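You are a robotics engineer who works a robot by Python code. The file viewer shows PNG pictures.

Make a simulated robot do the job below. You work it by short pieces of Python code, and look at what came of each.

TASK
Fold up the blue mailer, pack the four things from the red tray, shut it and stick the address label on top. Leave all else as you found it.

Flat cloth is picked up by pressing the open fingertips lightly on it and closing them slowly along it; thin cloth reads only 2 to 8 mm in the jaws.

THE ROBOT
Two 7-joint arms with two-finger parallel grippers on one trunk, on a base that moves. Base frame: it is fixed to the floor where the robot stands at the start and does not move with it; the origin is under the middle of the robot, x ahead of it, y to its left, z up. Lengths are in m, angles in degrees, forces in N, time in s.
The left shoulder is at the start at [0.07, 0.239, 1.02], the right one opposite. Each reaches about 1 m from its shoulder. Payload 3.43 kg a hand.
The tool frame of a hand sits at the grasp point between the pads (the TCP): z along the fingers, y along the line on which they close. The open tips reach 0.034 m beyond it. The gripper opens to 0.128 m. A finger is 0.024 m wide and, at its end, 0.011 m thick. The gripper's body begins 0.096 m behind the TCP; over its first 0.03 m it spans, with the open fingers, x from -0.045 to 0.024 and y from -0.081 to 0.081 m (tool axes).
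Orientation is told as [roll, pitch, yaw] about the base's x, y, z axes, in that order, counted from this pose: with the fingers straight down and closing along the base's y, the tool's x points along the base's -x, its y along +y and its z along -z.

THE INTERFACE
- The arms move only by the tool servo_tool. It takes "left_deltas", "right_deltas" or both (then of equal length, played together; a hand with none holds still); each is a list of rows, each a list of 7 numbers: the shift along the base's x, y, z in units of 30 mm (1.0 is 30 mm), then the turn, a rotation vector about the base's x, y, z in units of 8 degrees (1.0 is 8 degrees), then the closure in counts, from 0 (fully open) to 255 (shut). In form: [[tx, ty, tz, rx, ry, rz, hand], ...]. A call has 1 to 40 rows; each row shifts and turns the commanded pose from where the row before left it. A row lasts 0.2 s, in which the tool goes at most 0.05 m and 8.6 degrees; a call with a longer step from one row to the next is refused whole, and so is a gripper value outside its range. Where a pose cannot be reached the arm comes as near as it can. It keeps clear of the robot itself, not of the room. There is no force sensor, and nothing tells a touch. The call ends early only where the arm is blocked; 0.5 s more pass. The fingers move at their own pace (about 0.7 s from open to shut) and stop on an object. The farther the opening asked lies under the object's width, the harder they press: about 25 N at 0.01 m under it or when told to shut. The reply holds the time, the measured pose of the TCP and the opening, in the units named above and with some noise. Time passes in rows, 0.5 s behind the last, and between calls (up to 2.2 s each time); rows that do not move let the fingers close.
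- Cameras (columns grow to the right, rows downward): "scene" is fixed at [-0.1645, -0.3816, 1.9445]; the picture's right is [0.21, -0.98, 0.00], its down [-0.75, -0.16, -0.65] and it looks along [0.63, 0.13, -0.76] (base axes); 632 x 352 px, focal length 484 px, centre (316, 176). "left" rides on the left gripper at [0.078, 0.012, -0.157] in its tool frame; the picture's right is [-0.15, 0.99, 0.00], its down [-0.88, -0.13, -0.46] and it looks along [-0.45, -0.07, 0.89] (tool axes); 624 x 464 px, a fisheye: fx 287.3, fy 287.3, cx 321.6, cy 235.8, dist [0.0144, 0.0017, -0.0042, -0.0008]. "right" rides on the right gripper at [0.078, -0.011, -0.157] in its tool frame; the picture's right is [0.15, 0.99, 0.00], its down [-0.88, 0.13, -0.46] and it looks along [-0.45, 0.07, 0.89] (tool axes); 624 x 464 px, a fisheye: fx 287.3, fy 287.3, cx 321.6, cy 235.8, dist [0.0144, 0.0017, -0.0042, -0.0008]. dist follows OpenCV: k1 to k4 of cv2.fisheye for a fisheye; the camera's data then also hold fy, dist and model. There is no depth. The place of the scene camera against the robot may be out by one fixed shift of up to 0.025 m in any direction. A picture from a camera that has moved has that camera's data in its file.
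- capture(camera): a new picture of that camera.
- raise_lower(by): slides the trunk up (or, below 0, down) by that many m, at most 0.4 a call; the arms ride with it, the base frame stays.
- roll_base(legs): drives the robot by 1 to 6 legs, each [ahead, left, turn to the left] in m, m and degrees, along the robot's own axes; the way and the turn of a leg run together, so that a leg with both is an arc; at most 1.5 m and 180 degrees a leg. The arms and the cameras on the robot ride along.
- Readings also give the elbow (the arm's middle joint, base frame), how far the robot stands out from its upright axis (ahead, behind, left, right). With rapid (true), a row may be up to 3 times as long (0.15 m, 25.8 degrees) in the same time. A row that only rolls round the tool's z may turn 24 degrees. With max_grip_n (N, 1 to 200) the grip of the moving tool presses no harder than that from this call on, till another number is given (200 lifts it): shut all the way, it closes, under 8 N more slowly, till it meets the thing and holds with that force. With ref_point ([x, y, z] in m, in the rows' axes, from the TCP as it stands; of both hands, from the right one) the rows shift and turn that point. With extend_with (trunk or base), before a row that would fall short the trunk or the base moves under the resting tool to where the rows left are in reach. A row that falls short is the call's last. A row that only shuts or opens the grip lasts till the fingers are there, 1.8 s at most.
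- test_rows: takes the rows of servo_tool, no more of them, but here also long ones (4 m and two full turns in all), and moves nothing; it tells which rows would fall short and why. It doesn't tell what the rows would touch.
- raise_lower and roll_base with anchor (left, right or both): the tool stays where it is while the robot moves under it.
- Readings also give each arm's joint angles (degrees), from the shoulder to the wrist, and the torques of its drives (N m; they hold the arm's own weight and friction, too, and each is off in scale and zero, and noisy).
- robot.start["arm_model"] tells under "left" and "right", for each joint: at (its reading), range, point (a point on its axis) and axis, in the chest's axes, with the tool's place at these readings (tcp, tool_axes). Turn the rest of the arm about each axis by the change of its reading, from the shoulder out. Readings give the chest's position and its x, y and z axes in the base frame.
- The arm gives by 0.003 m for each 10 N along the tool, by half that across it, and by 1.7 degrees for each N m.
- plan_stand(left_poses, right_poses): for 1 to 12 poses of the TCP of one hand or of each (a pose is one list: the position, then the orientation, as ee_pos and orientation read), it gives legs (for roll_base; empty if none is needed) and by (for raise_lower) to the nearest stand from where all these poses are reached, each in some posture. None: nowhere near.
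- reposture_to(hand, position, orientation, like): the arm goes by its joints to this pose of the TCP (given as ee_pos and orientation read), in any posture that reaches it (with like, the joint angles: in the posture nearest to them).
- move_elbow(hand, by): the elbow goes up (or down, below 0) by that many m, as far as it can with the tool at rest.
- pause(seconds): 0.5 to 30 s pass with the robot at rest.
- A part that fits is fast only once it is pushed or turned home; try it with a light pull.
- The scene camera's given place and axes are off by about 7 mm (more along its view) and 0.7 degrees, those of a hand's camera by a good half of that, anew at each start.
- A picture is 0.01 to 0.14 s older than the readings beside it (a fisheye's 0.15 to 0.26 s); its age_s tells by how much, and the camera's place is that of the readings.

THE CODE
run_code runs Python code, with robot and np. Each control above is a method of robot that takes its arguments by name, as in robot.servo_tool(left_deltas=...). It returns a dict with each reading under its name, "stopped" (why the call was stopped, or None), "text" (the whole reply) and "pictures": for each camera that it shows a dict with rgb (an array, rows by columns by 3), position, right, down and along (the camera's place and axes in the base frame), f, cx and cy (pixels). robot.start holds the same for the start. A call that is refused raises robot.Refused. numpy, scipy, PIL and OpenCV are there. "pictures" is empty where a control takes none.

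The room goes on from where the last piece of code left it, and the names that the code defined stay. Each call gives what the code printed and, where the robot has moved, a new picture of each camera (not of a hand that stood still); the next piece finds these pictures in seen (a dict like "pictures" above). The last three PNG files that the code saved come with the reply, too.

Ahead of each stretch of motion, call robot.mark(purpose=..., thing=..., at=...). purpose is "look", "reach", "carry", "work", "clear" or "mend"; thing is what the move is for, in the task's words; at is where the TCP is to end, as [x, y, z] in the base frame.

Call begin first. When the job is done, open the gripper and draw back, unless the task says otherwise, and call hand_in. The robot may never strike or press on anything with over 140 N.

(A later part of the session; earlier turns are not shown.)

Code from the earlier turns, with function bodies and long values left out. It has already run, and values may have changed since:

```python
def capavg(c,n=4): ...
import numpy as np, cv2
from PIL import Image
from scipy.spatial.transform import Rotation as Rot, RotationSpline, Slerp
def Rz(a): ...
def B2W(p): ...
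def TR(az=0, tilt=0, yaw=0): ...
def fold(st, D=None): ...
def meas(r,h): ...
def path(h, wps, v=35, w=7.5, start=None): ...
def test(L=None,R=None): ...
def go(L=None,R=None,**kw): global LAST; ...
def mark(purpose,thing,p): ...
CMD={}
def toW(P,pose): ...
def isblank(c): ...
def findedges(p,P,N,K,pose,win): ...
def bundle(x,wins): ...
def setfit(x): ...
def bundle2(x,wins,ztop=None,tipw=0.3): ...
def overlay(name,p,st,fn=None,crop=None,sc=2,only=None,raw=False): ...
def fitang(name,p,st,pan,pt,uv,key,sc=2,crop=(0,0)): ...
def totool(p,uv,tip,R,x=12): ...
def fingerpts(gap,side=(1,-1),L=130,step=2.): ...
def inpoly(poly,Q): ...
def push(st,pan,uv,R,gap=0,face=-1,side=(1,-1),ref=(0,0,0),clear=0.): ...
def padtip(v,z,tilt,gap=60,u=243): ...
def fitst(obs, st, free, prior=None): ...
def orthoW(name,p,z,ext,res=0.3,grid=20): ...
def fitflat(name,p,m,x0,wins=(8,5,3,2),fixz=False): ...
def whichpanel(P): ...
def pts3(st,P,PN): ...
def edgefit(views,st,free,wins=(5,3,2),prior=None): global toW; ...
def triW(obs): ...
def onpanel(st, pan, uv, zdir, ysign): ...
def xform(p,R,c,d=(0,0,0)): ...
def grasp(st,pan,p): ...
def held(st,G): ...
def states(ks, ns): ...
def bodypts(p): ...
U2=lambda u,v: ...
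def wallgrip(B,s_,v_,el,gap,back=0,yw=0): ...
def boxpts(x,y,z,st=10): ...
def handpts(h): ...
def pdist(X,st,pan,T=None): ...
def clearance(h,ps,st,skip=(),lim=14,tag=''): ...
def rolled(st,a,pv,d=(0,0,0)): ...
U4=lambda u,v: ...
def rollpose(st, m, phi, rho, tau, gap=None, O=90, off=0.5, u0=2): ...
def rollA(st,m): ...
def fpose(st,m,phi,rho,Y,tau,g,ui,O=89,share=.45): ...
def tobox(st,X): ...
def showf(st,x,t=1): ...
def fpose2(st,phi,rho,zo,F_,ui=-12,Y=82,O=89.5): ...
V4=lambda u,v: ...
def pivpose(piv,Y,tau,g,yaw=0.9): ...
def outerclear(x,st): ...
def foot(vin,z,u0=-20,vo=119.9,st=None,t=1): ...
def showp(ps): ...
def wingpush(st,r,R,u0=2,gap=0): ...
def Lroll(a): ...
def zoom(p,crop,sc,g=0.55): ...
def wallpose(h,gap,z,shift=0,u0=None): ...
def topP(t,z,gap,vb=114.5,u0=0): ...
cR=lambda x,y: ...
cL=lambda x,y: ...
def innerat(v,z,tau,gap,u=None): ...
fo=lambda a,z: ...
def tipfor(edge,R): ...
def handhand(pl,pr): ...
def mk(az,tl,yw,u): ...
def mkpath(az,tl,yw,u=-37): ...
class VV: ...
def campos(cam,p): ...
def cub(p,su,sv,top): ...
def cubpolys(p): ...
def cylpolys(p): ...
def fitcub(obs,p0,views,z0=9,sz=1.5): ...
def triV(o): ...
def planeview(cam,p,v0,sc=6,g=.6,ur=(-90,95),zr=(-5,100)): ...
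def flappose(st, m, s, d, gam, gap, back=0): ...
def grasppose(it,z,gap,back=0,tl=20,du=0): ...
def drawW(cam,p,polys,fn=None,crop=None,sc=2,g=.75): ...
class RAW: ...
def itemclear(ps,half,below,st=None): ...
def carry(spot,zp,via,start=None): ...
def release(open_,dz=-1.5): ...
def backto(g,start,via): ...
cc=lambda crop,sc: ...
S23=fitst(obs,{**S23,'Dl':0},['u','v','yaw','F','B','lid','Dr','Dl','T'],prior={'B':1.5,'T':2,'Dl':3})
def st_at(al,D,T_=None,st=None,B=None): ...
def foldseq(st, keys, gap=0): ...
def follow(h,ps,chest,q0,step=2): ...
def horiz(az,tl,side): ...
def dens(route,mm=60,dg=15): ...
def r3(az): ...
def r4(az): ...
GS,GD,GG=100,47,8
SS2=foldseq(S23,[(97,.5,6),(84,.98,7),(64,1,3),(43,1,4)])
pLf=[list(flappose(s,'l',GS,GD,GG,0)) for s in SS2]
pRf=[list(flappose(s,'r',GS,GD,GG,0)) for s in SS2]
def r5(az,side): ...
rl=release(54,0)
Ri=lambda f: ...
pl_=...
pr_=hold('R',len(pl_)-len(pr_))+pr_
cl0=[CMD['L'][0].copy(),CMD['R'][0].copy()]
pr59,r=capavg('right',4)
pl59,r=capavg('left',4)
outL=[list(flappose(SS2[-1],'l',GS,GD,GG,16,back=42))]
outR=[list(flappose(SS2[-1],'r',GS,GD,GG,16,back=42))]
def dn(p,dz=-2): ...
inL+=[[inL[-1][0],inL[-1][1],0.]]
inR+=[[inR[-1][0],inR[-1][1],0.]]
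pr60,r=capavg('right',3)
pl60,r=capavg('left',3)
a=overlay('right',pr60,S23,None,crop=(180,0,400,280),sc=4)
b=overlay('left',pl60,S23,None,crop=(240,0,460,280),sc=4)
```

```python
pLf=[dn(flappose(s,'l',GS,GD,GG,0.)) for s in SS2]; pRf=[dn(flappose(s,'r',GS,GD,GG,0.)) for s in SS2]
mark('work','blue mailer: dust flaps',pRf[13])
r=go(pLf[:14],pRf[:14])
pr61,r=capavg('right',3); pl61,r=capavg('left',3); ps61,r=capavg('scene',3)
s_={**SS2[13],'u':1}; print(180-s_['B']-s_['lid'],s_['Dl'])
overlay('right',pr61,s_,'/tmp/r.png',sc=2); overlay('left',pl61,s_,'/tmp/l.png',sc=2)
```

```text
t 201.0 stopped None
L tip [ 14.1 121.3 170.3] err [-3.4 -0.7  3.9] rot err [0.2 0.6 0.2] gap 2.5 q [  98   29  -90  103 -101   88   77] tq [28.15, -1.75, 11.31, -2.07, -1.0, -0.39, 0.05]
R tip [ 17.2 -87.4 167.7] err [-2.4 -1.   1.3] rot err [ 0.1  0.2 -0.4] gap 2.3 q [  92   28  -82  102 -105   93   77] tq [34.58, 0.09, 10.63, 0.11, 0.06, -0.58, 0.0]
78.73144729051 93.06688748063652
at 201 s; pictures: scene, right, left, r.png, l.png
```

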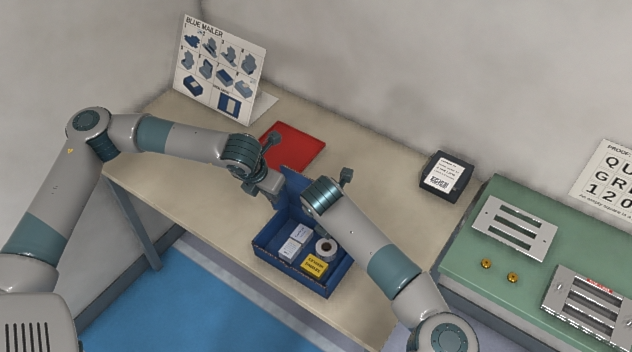

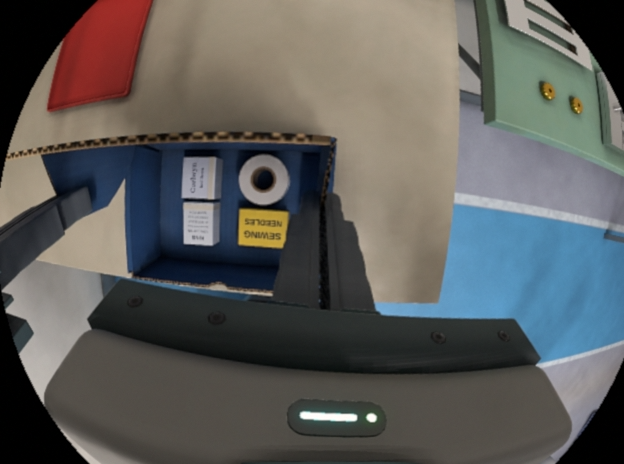

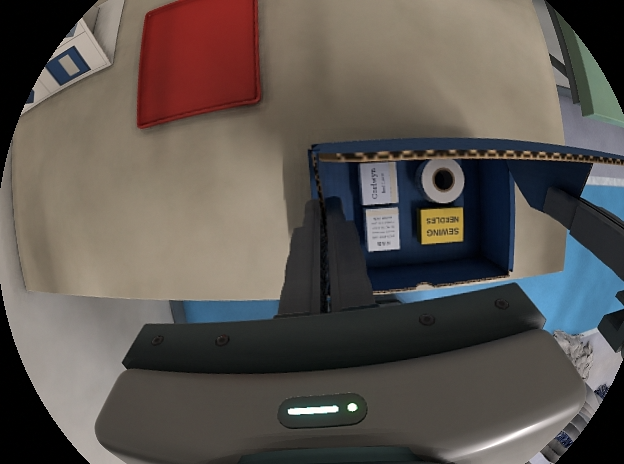

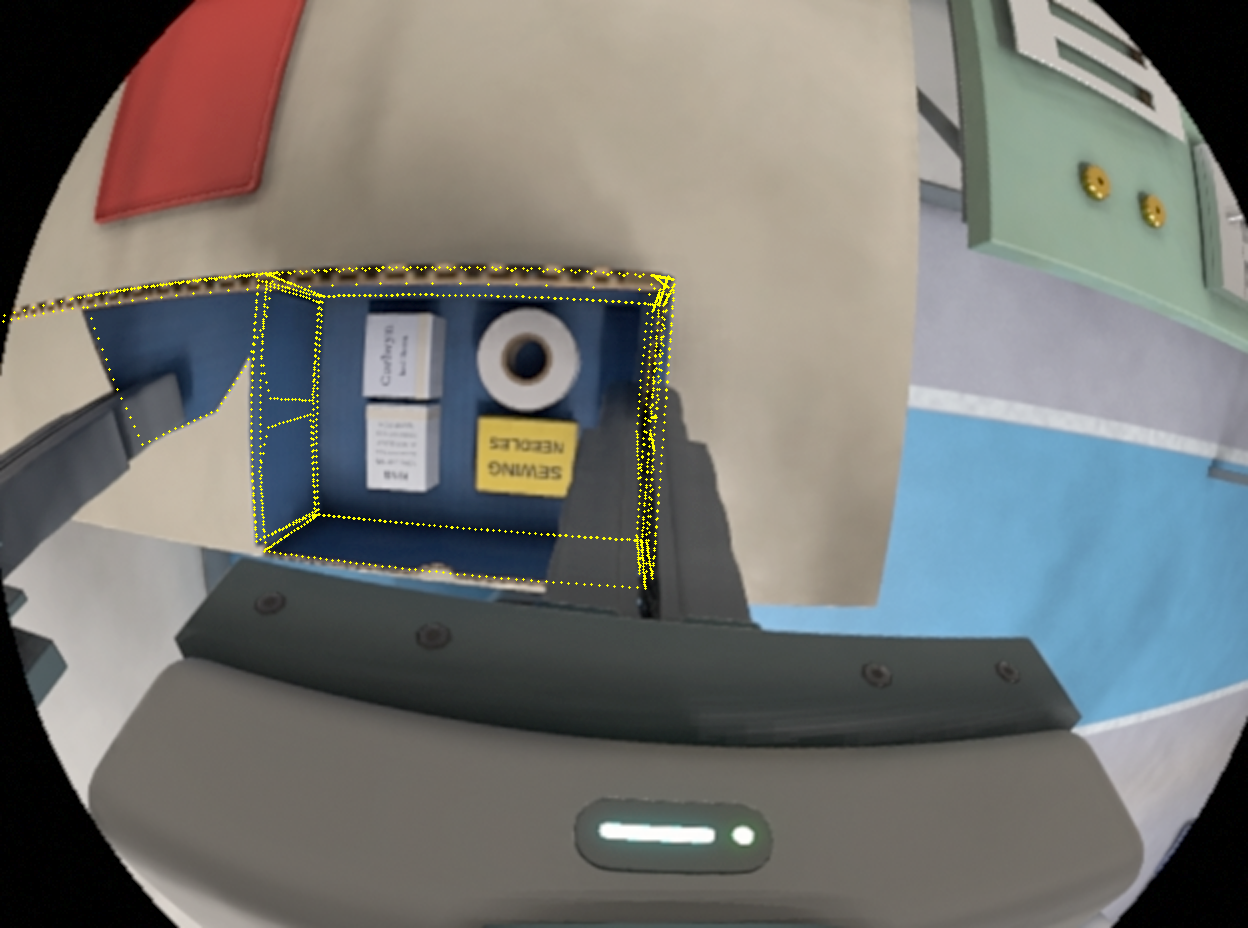

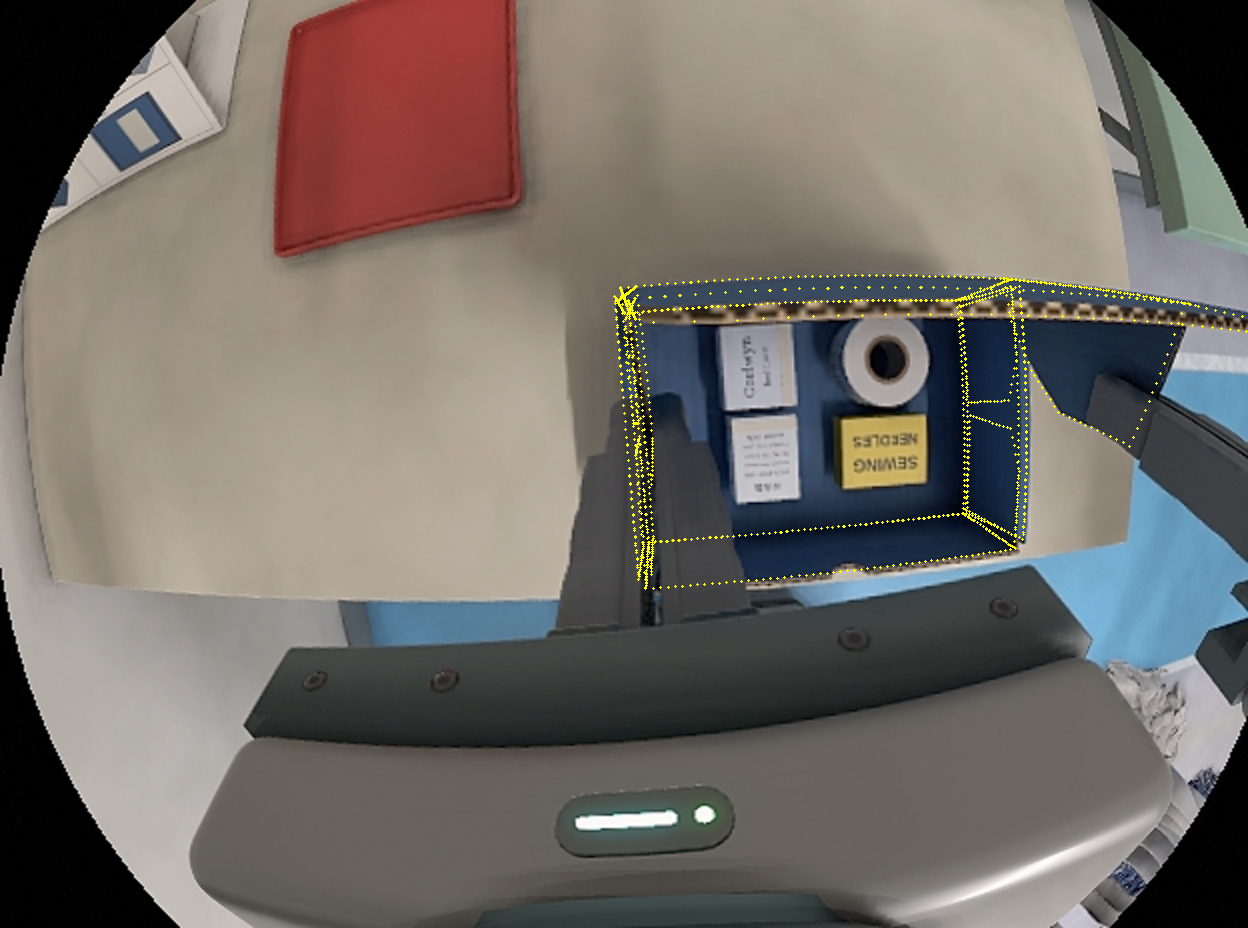

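```python
SS3=[{**SS2[-1],'lid':180-a-S23['B']} for a in (72,65,58,52,46.5,41)]
pLg=[dn(flappose(s,'l',GS,GD,GG,0.)) for s in SS3]; pRg=[dn(flappose(s,'r',GS,GD,GG,0.)) for s in SS3]
outL=[dn(flappose(SS3[-1],'l',GS,GD,GG,16,back=42))]; outR=[dn(flappose(SS3[-1],'r',GS,GD,GG,16,back=42))]
outL.append([outL[0][0]+[-5,45,20],outL[0][1],16]); outR.append([outR[0][0]+[-5,-45,20],outR[0][1],16])
test(pLg+outL,pRg+outR)
mark('work','blue mailer: lid',pRg[-1])
r=go(pLg,pRg)
pr62,r=capavg('right',4); pl62,r=capavg('left',4); ps62,r=capavg('scene',4)
S24={**SS3[-1],'u':1}
overlay('right',pr62,S24,'/tmp/r.png',sc=2); overlay('left',pl62,S24,'/tmp/l.png',sc=2); overlay('scene',ps62,S24,'/tmp/s.png',crop=(215,150,405,330),sc=6)
```

```text
8 rows: every row is in reach
t 202.8 stopped None
L tip [-27.1 119.5 110.3] err [-3.9 -1.3  2.7] rot err [-0.1  0.1 -0.2] gap 2.6 q [  88   31 -106  134 -158   96  111] tq [21.01, -1.89, 8.24, 0.26, -0.4, 0.0, 0.12]
R tip [-23.6 -89.  110.1] err [-2.6 -2.9  2.5] rot err [-0.  -0.1  0. ] gap 2.4 q [  82   31  -99  133 -160   99  105] tq [30.45, 1.94, 9.77, 1.46, -0.66, 0.26, 0.11]
at 203 s; pictures: scene, right, left, r.png, l.png, s.png
```

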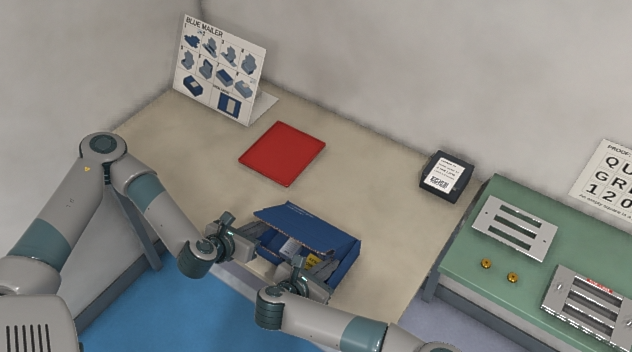

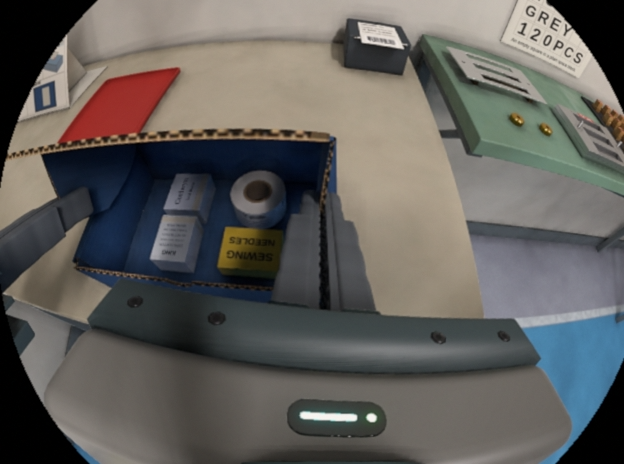

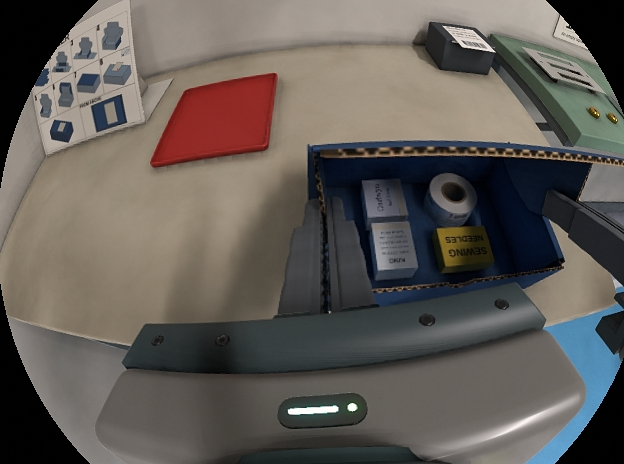

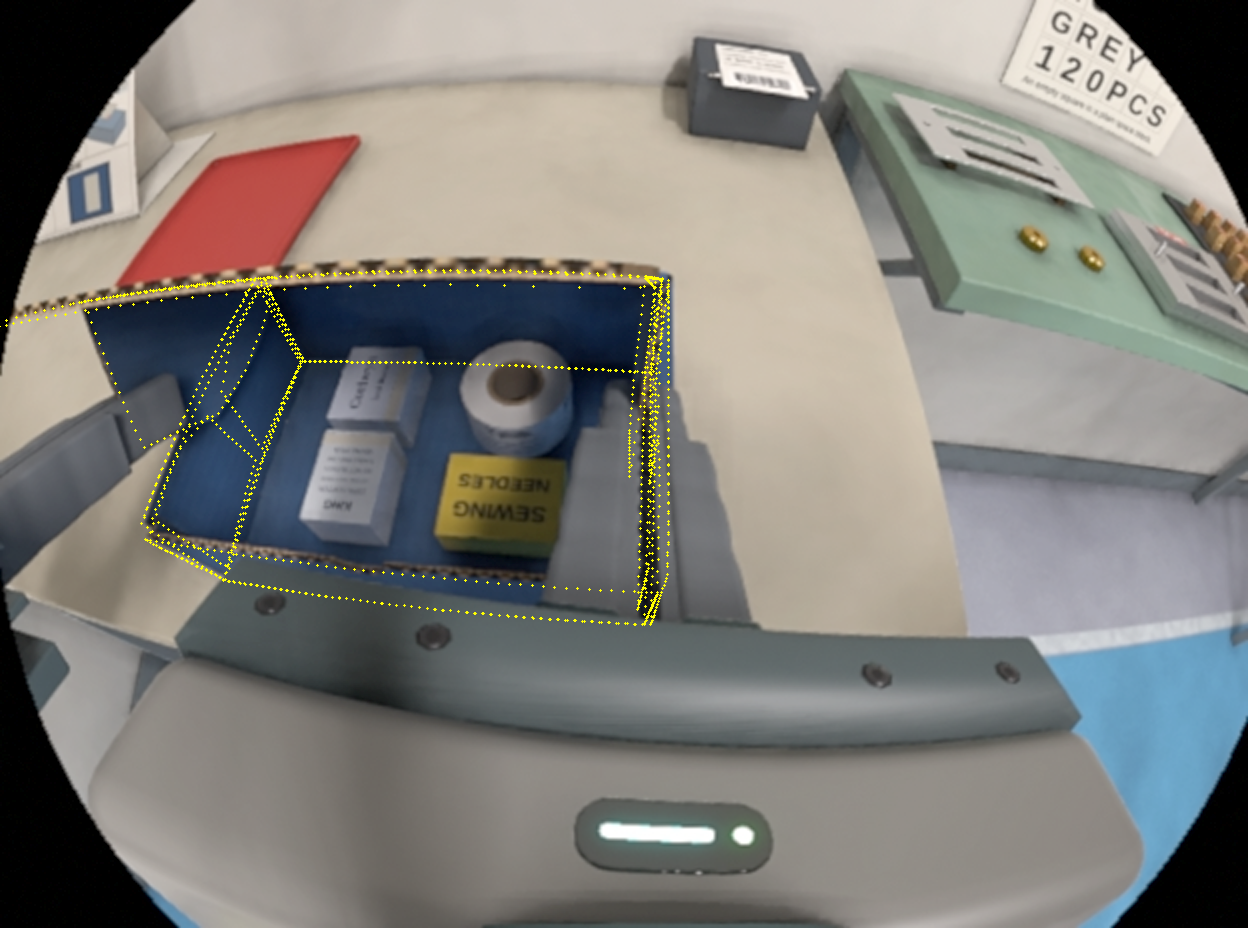

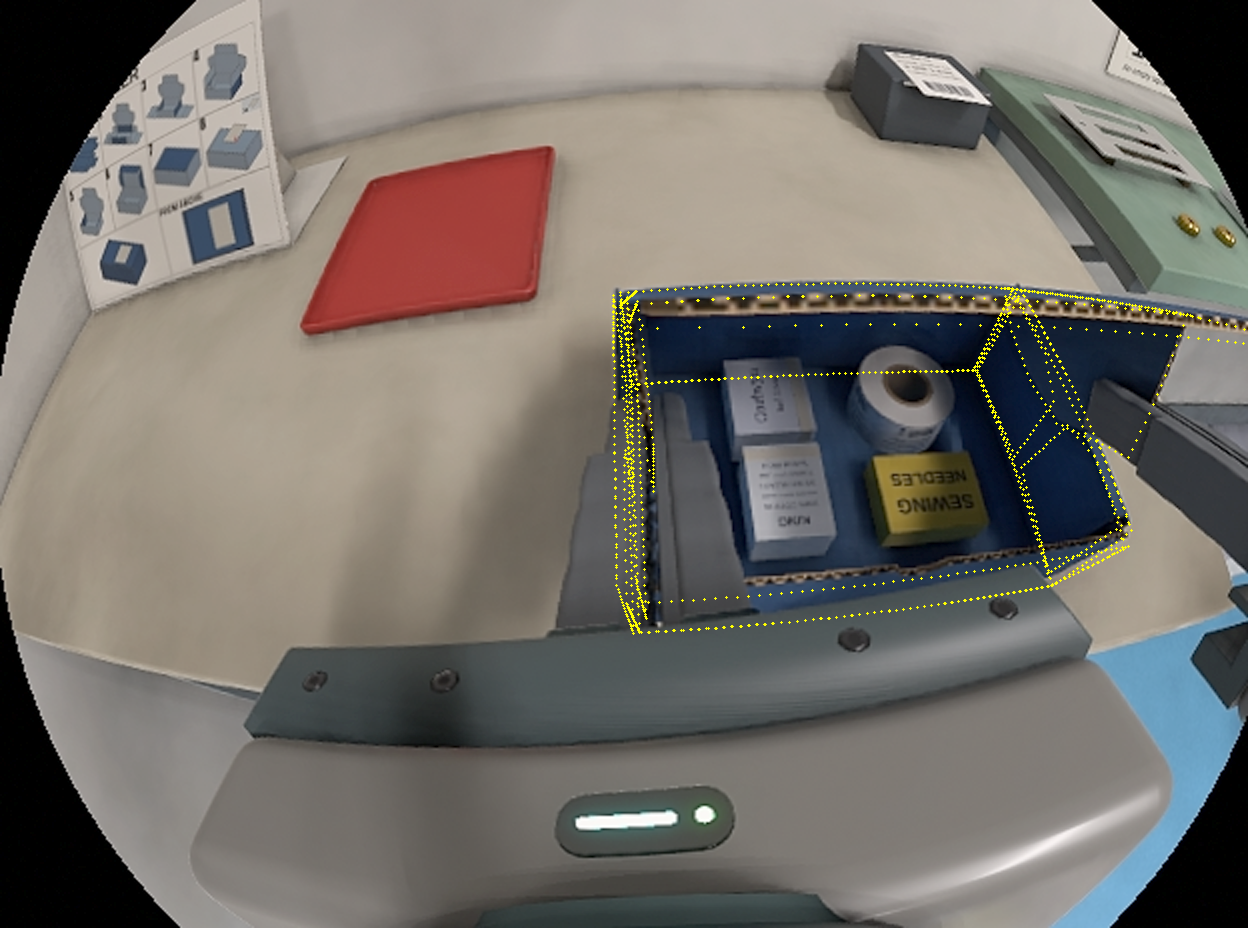

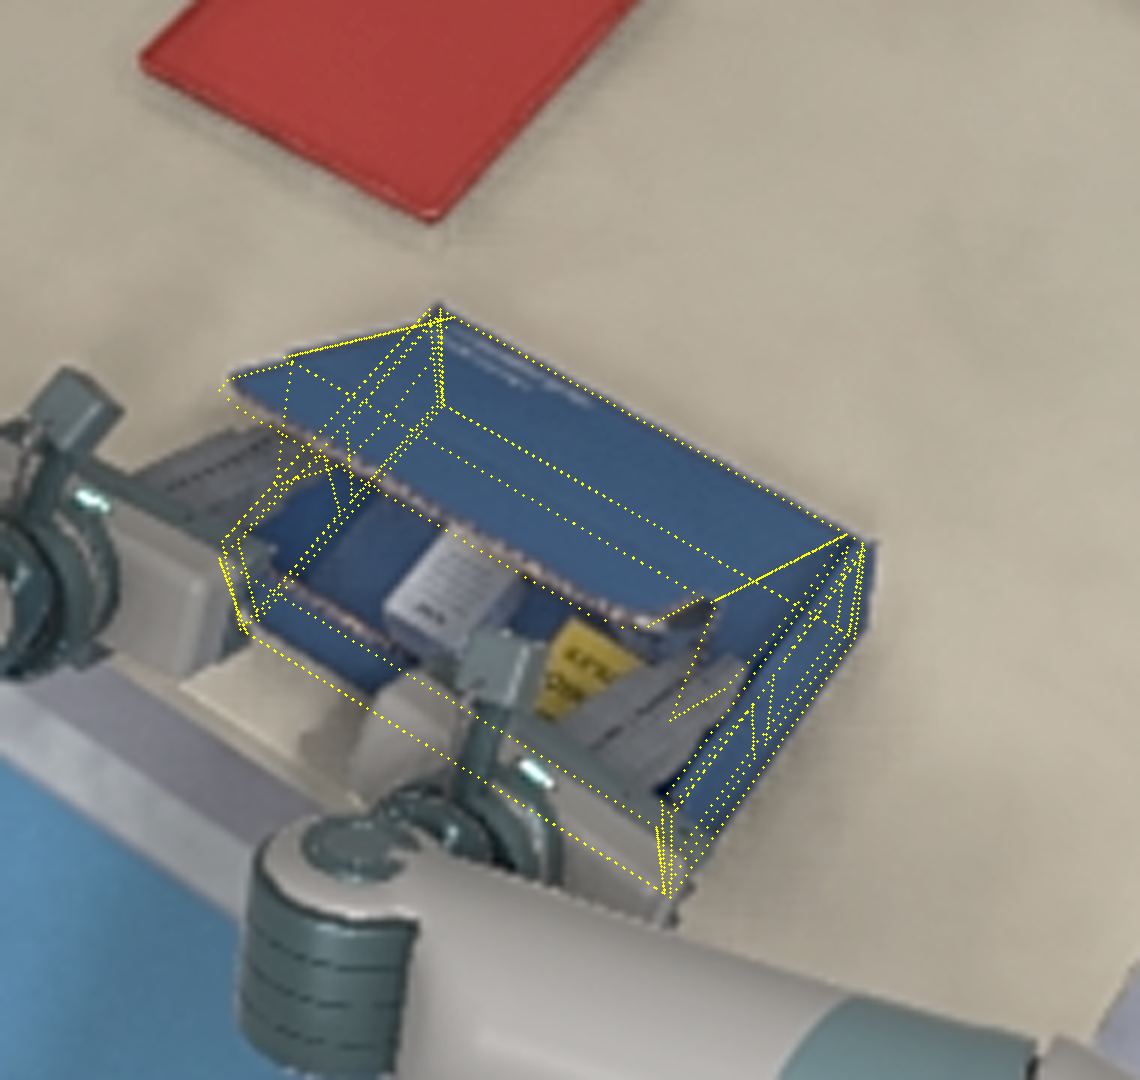

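```python
S24={**S24,'u':1,'v':16,'T':-0.5}
VB=-25
def lidst(al,T_,st=None):
    st=st or S24; return {**st,'lid':180-al-st['B'],'T':T_,'Dl':90,'Dr':90}
def tuckpose(al,T_,tau,gap=None,rho=38,clear=0.,off=1.0,st=None):
    s_=lidst(al,T_,st); R=Rz(s_['yaw'])@TR(0,tau,-90); g=gap or 50
    for _ in range(8):
        p=push(s_,'T',(298.5+rho,VB),R,g,side=(-1,),ref=(0,-(g/2+5),0),clear=clear)
        if gap: break
        Rp,tp=fold(s_)[1]['lid']; e=(p+R@[0,g/2,0]-tp)@Rp; n=Rp[:,2]@R[:,1]
        g+=(-(1.4+off)-e[2])/n*0.8
    return (p,R,g)
t0_=tuckpose(41,0,12,30,clear=10)
c0=CMD['R']; o1=dn(flappose(SS3[-1],'r',GS,GD,GG,14,back=44))
sl=Slerp([0,1],Rot.from_matrix([c0[1],t0_[1]])); Ri=lambda f: sl(f).as_matrix()
pr_=[[c0[0],c0[1],14.]]
pr_+=path('R',[tuple(o1)+(1.6,),(o1[0]+[-6,-42,22],Ri(.08),14,1.6),((-62,-138,215),Ri(.35),16,3.2),((-64,-95,246),Ri(.68),24,3.8),(t0_[0]+[0,-12,12],Ri(.96),30,3.3),t0_+(1.2,)],w=8.3,start=pr_[0])
showp([t0_]); print(len(pr_)); clearance('R',pr_[3:],lidst(41,0),lim=22); print(handhand([CMD['L']]*len(pr_),pr_))
pT1=path('R',[tuckpose(41,0,12,30)+(1,),tuckpose(41,20,12,30)+(1.5,),tuckpose(41,40,12,30)+(1.5,)],start=pr_[-1])
k2=[tuckpose(40,65,14,45)+(2,),tuckpose(37,90,17,52)+(2,),tuckpose(33,108,20)+(2,),tuckpose(26,108,20)+(1.6,),tuckpose(20,108,18)+(1.6,)]
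for w_ in k2: print(np.round(w_[0],1),round(w_[2],1))
pT2=path('R',k2,start=pT1[-1])
test(None,pr_+pT1+pT2)
```

```text
[-29.7  -9.3 218.2] z [ 0.21  0.   -0.98] y [0.98 0.01 0.21] g 30
17
 {('fing', 'T'): (10, 13)}
[35, 35, 41, 80, 97, 110, 124, 135, 142, 144, 139, 127, 112, 97, 86, 77, 71]
[-41.   -9.4 167.8] 45
[-33.6  -9.4 150.4] 52
[-32.   -9.3 134.8] 45.3
[-34.2  -9.4 118.4] 50.9
[-31.8  -9.3 103.6] 60.5
31 rows: every row is in reach
at 203 s; pictures: scene
```

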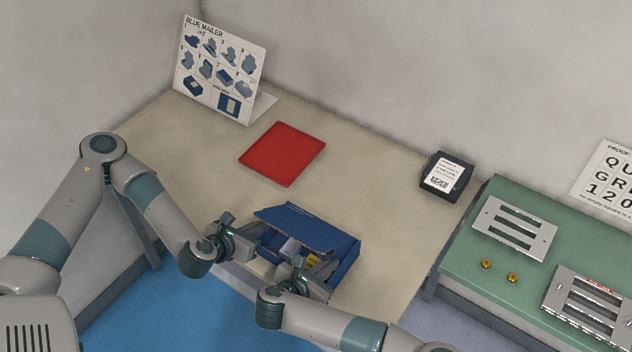

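```python
mark('reach','blue mailer: tuck flap',pr_[-1])
r=go(None,pr_)
pr63,r=capavg('right',4); pl63,r=capavg('left',4); ps63,r=capavg('scene',4)
overlay('right',pr63,lidst(41,-.5),'/tmp/r.png',sc=2); overlay('left',pl63,lidst(41,-.5),'/tmp/l.png',crop=(280,100,624,340),sc=4); overlay('scene',ps63,lidst(41,-.5),'/tmp/s.png',crop=(215,150,405,330),sc=6)
```

```text
t 207.2 stopped None
L tip [-27.2 119.4 109.9] err [-3.9 -1.4  2.3] rot err [ 0.  -0.1 -0.3] gap 2.6 q [  88   31 -106  134 -158   96  111] tq [22.24, -0.95, 8.0, -0.47, -0.49, 0.36, 0.04]
R tip [-31.6  -9.3 218.8] err [-1.9  0.   0.6] rot err [-0.1 -0.3  0. ] gap 29.4 q [ 114   18 -102   98  -80   80  -12] tq [33.5, 2.52, 9.53, -4.64, 0.03, -0.45, 0.01]
at 207 s; pictures: scene, right, r.png, l.png, s.png
```

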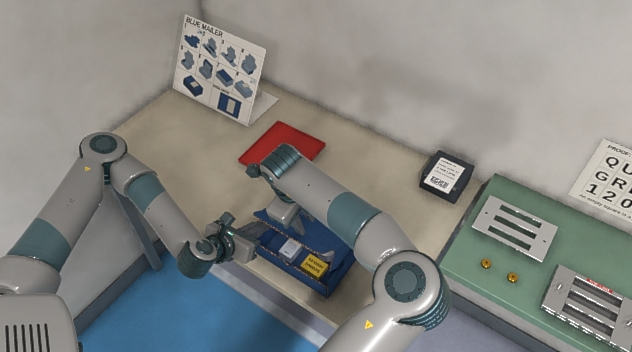

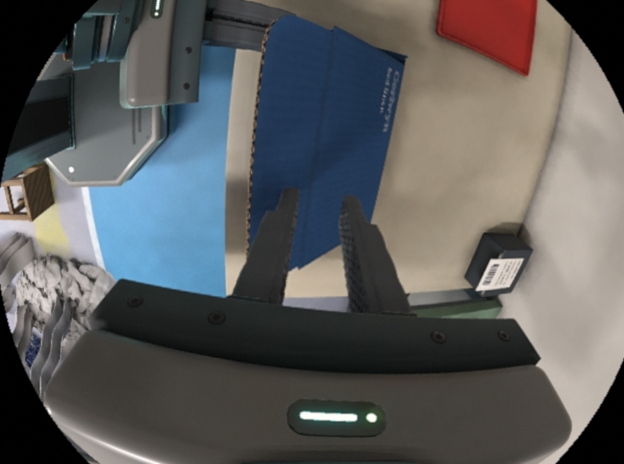

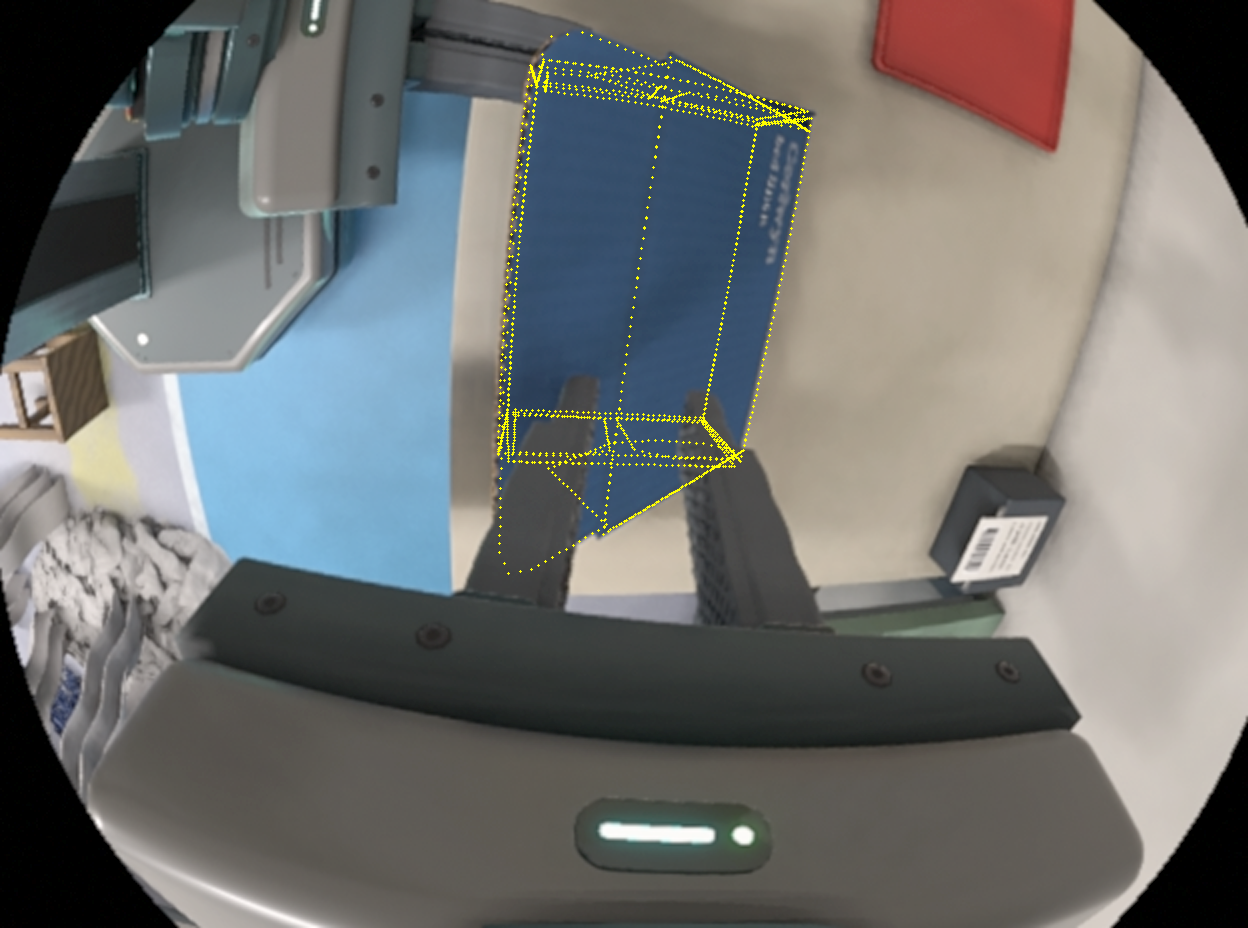

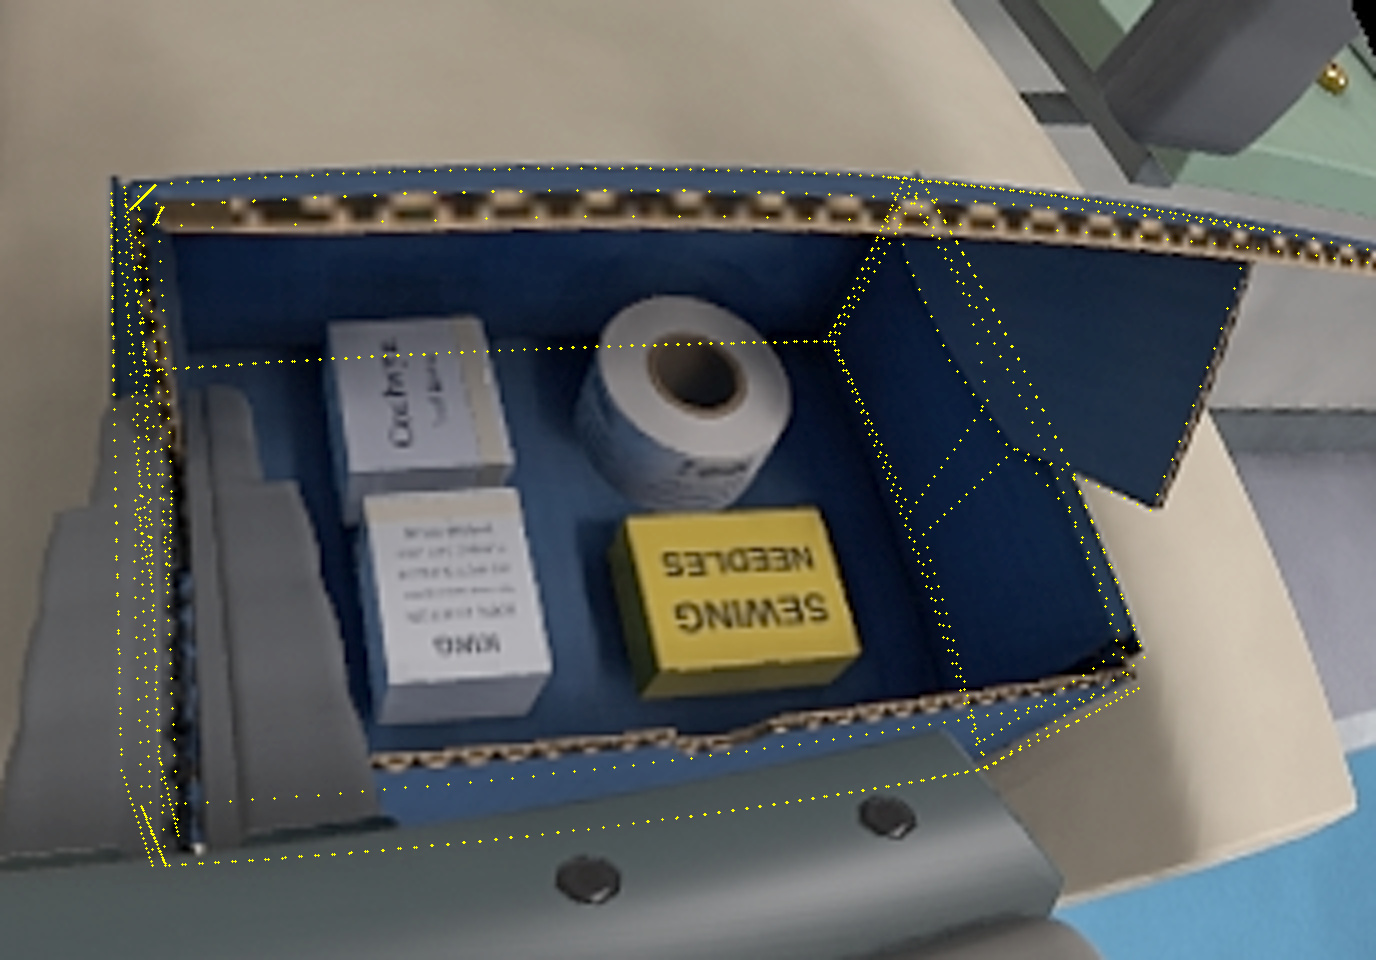

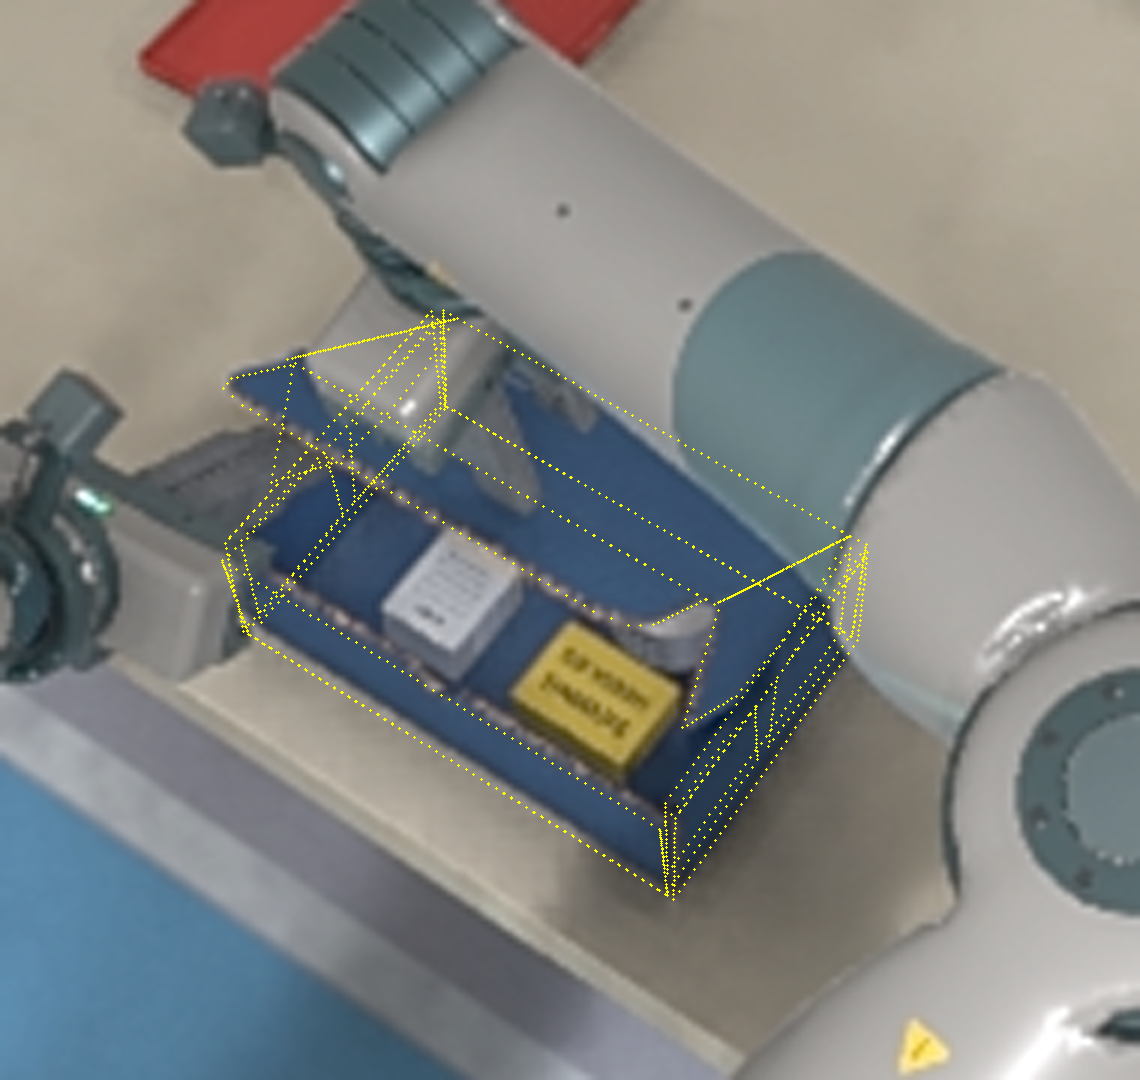

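```python
S24={**S24,'u':5,'B':89.6,'yaw':0.3}
def dn3(p,d=(1.5,0,-1.5)): return (p[0]+d,p[1],p[2])
pT1=path('R',[dn3(tuckpose(41,0,12,30))+(1,),dn3(tuckpose(41,21,12,30))+(1.5,),dn3(tuckpose(41,42,12,30))+(1.5,)])
mark('work','blue mailer: tuck flap',pT1[-1])
r=go(None,pT1)
pr64,r=capavg('right',3); pl64,r=capavg('left',3)
overlay('right',pr64,lidst(41,42),'/tmp/r.png',sc=2); overlay('left',pl64,lidst(41,42),'/tmp/l.png',sc=2)
```

```text
t 208.5 stopped None
L tip [-27.  119.5 108.4] err [-3.8 -1.3  0.7] rot err [ 0.1  0.  -0.4] gap 2.6 q [  88   31 -106  134 -159   96  111] tq [27.24, 0.0, 11.0, -1.09, -1.94, 1.16, 0.14]
R tip [-49.3  -8.  186.4] err [-1.6  1.3  4.7] rot err [ 0.2 -0.2 -0.2] gap 29.2 q [ 112   18 -104  102  -83   78   -7] tq [28.23, 0.68, 5.89, -3.49, 0.33, 0.27, -0.22]
at 209 s; pictures: scene, right, r.png, l.png
```

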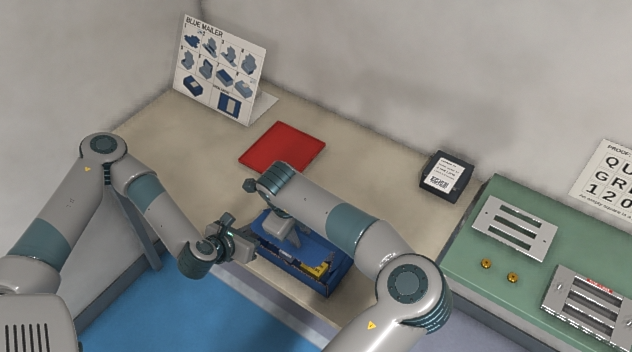

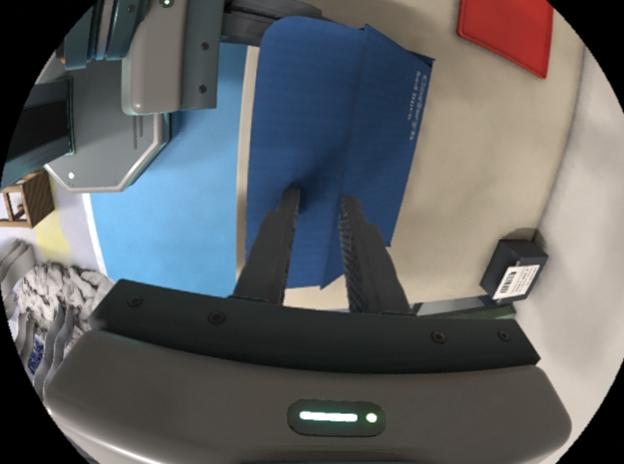

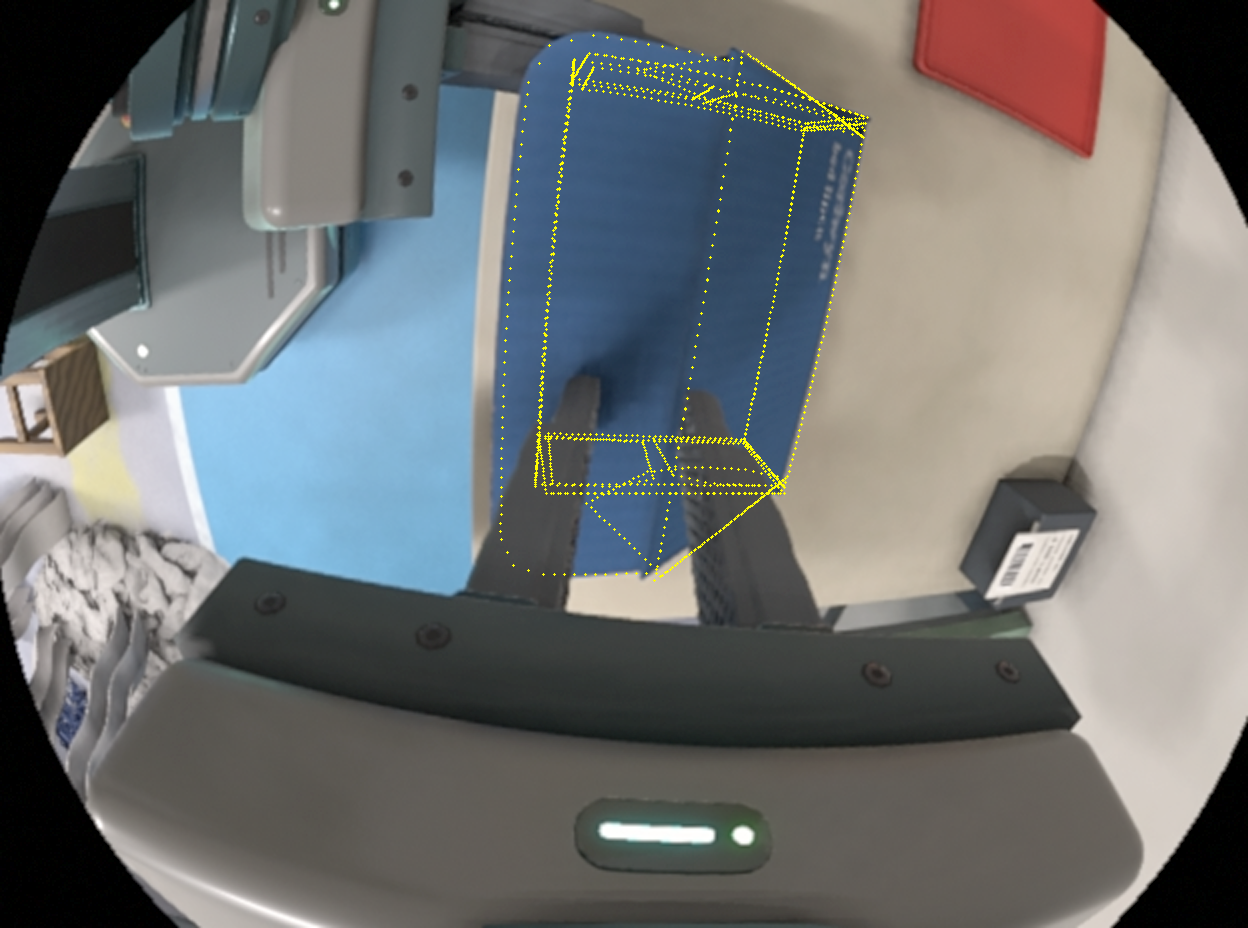

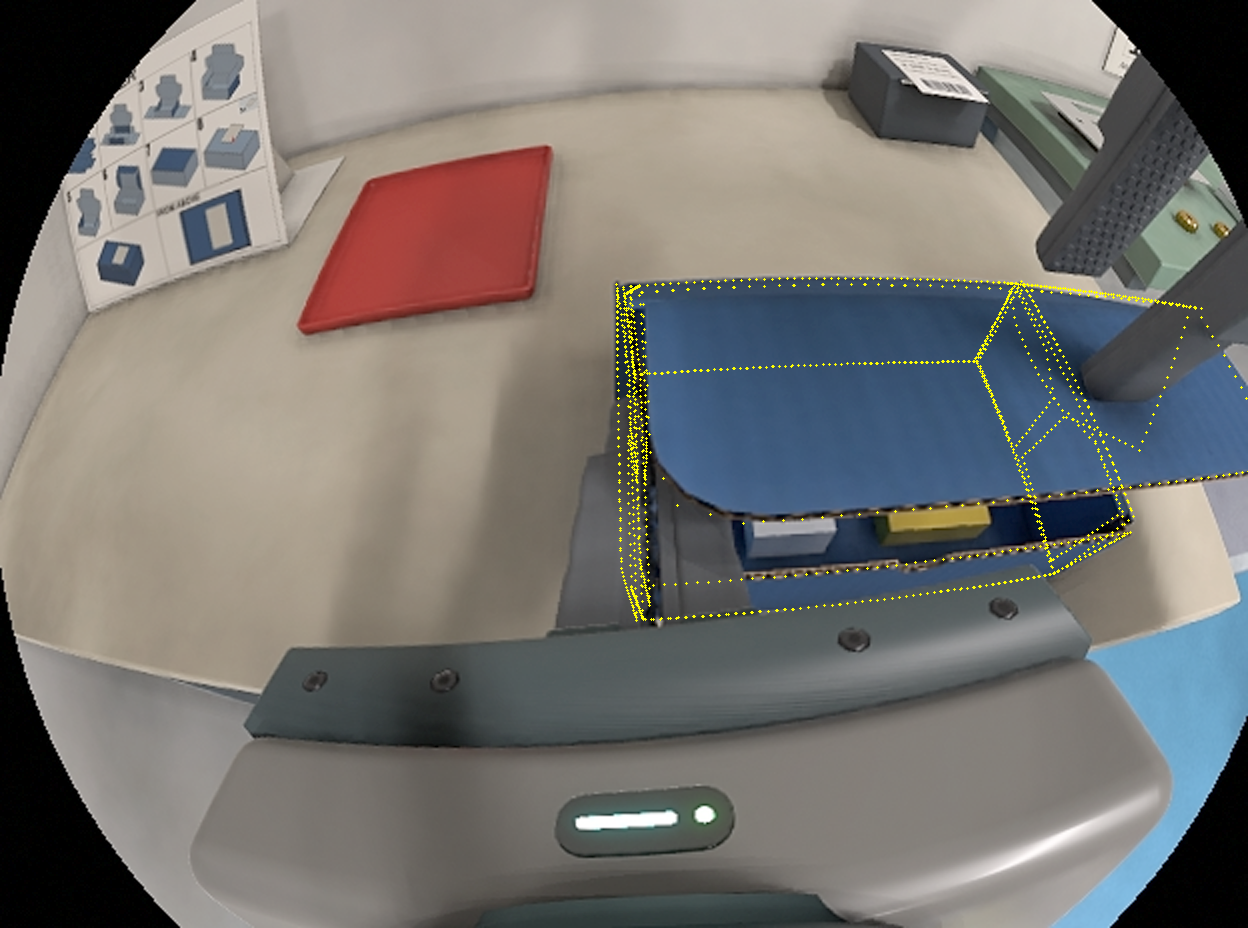

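```python
c0=CMD['L']; RS=TR(-90,45,180); o1=dn(flappose(SS3[-1],'l',GS,GD,GG,14,back=44))
sl=Slerp([0,1],Rot.from_matrix([c0[1],RS])); Ri=lambda f: sl(f).as_matrix()
pl_=[[c0[0],c0[1],14.]]
pl_+=path('L',[tuple(o1)+(1.6,),(o1[0]+[-2,45,2],Ri(.05),10,1.5),((15,188,112),Ri(.45),0,3),((100,150,92),Ri(.85),0,3),((112,50,66),RS,0,3),((108,-14,58),RS,0,2),((100,-18,57),RS,0,1.2)],w=8.3,start=pl_[0])
print(len(pl_)); test(pl_,None); clearance('L',pl_[3:],lidst(40,40),lim=22); print(handhand(pl_,[CMD['R']]*len(pl_)))
```

```text
18
18 rows: every row is in reach
 {('fing', 'Ol'): (11, 8), ('fing', 'Sl'): (13, 8), ('fing', 'B'): (5, 14), ('fing', 'Bl'): (11, 9), ('fing', 'lid'): (5, 14), ('fing', 'Dl'): (14, 9), ('fing', 'Il'): (15, 9), ('body', 'lid'): (1, 14), ('body', 'Dl'): (0, 14), ('body', 'Ol'): (9, 14), ('body', 'Sl'): (8, 14), ('body', 'B'): (11, 14), ('body', 'Bl'): (13, 14), ('body', 'Il'): (8, 14)}
[50, 50, 50, 65, 81, 81, 87, 108, 124, 137, 159, 168, 152, 133, 115, 96, 88, 81]
at 209 s; pictures: scene
```

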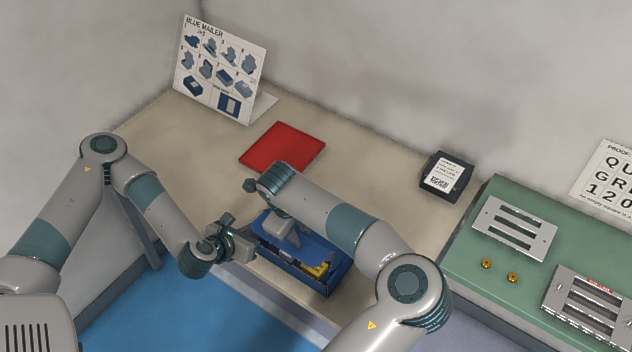

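```python
RS=TR(-90,25,180)
sl=Slerp([0,1],Rot.from_matrix([c0[1],RS])); Ri=lambda f: sl(f).as_matrix()
pl_=[[c0[0],c0[1],14.]]
pl_+=path('L',[tuple(o1)+(1.6,),(o1[0]+[-2,45,2],Ri(.05),10,1.5),((15,190,116),Ri(.45),0,3),((108,150,100),Ri(.87),0,3),((116,50,72),RS,0,2.8),((109,-9,59),RS,0,2),((100,-13,57),RS,0,1.2)],w=8.3,start=pl_[0])
print(len(pl_)); test(pl_,None); clearance('L',pl_[3:],lidst(40,40),lim=22); print(handhand(pl_,[CMD['R']]*len(pl_)))
```

```text
17
17 rows: every row is in reach
 {('fing', 'B'): (5, 13), ('fing', 'Bl'): (20, 8), ('fing', 'lid'): (5, 13), ('fing', 'Dl'): (21, 8), ('fing', 'Ol'): (18, 8), ('fing', 'Sl'): (21, 8), ('fing', 'Il'): (22, 8)}
[50, 50, 50, 62, 73, 68, 73, 87, 96, 119, 131, 113, 95, 86, 82, 77, 70]
at 209 s; pictures: scene
```

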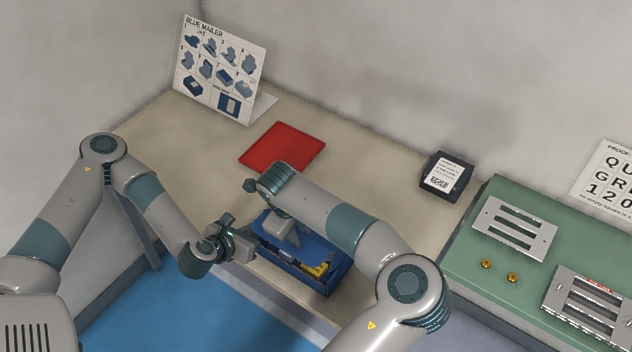

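```python
mark('reach','blue mailer: back wall, to steady it',pl_[-1])
r=go(pl_[:11],None)
pr65,r=capavg('right',3); pl65,r=capavg('left',3); ps65,r=capavg('scene',3)
overlay('right',pr65,lidst(41,42),'/tmp/r.png',sc=2); overlay('left',pl65,lidst(41,42),'/tmp/l.png',sc=2)
```

```text
t 211.6 stopped None
L tip [105.  142.5  97.7] err [-4.6 -0.4  0.1] rot err [ 0.1  0.3 -0.2] gap 0.3 q [ 90  31 -92  72 -76  69  38] tq [30.89, -1.95, 11.18, -2.03, -0.03, -0.5, -0.11]
R tip [-50.6  -8.2 182.2] err [-2.9  1.1  0.5] rot err [-0.1 -0.2 -0.2] gap 29.4 q [ 111   18 -104  103  -84   78   -6] tq [31.29, 1.1, 9.18, -4.14, 0.22, -0.62, 0.01]
at 212 s; pictures: scene, left, r.png, l.png
```

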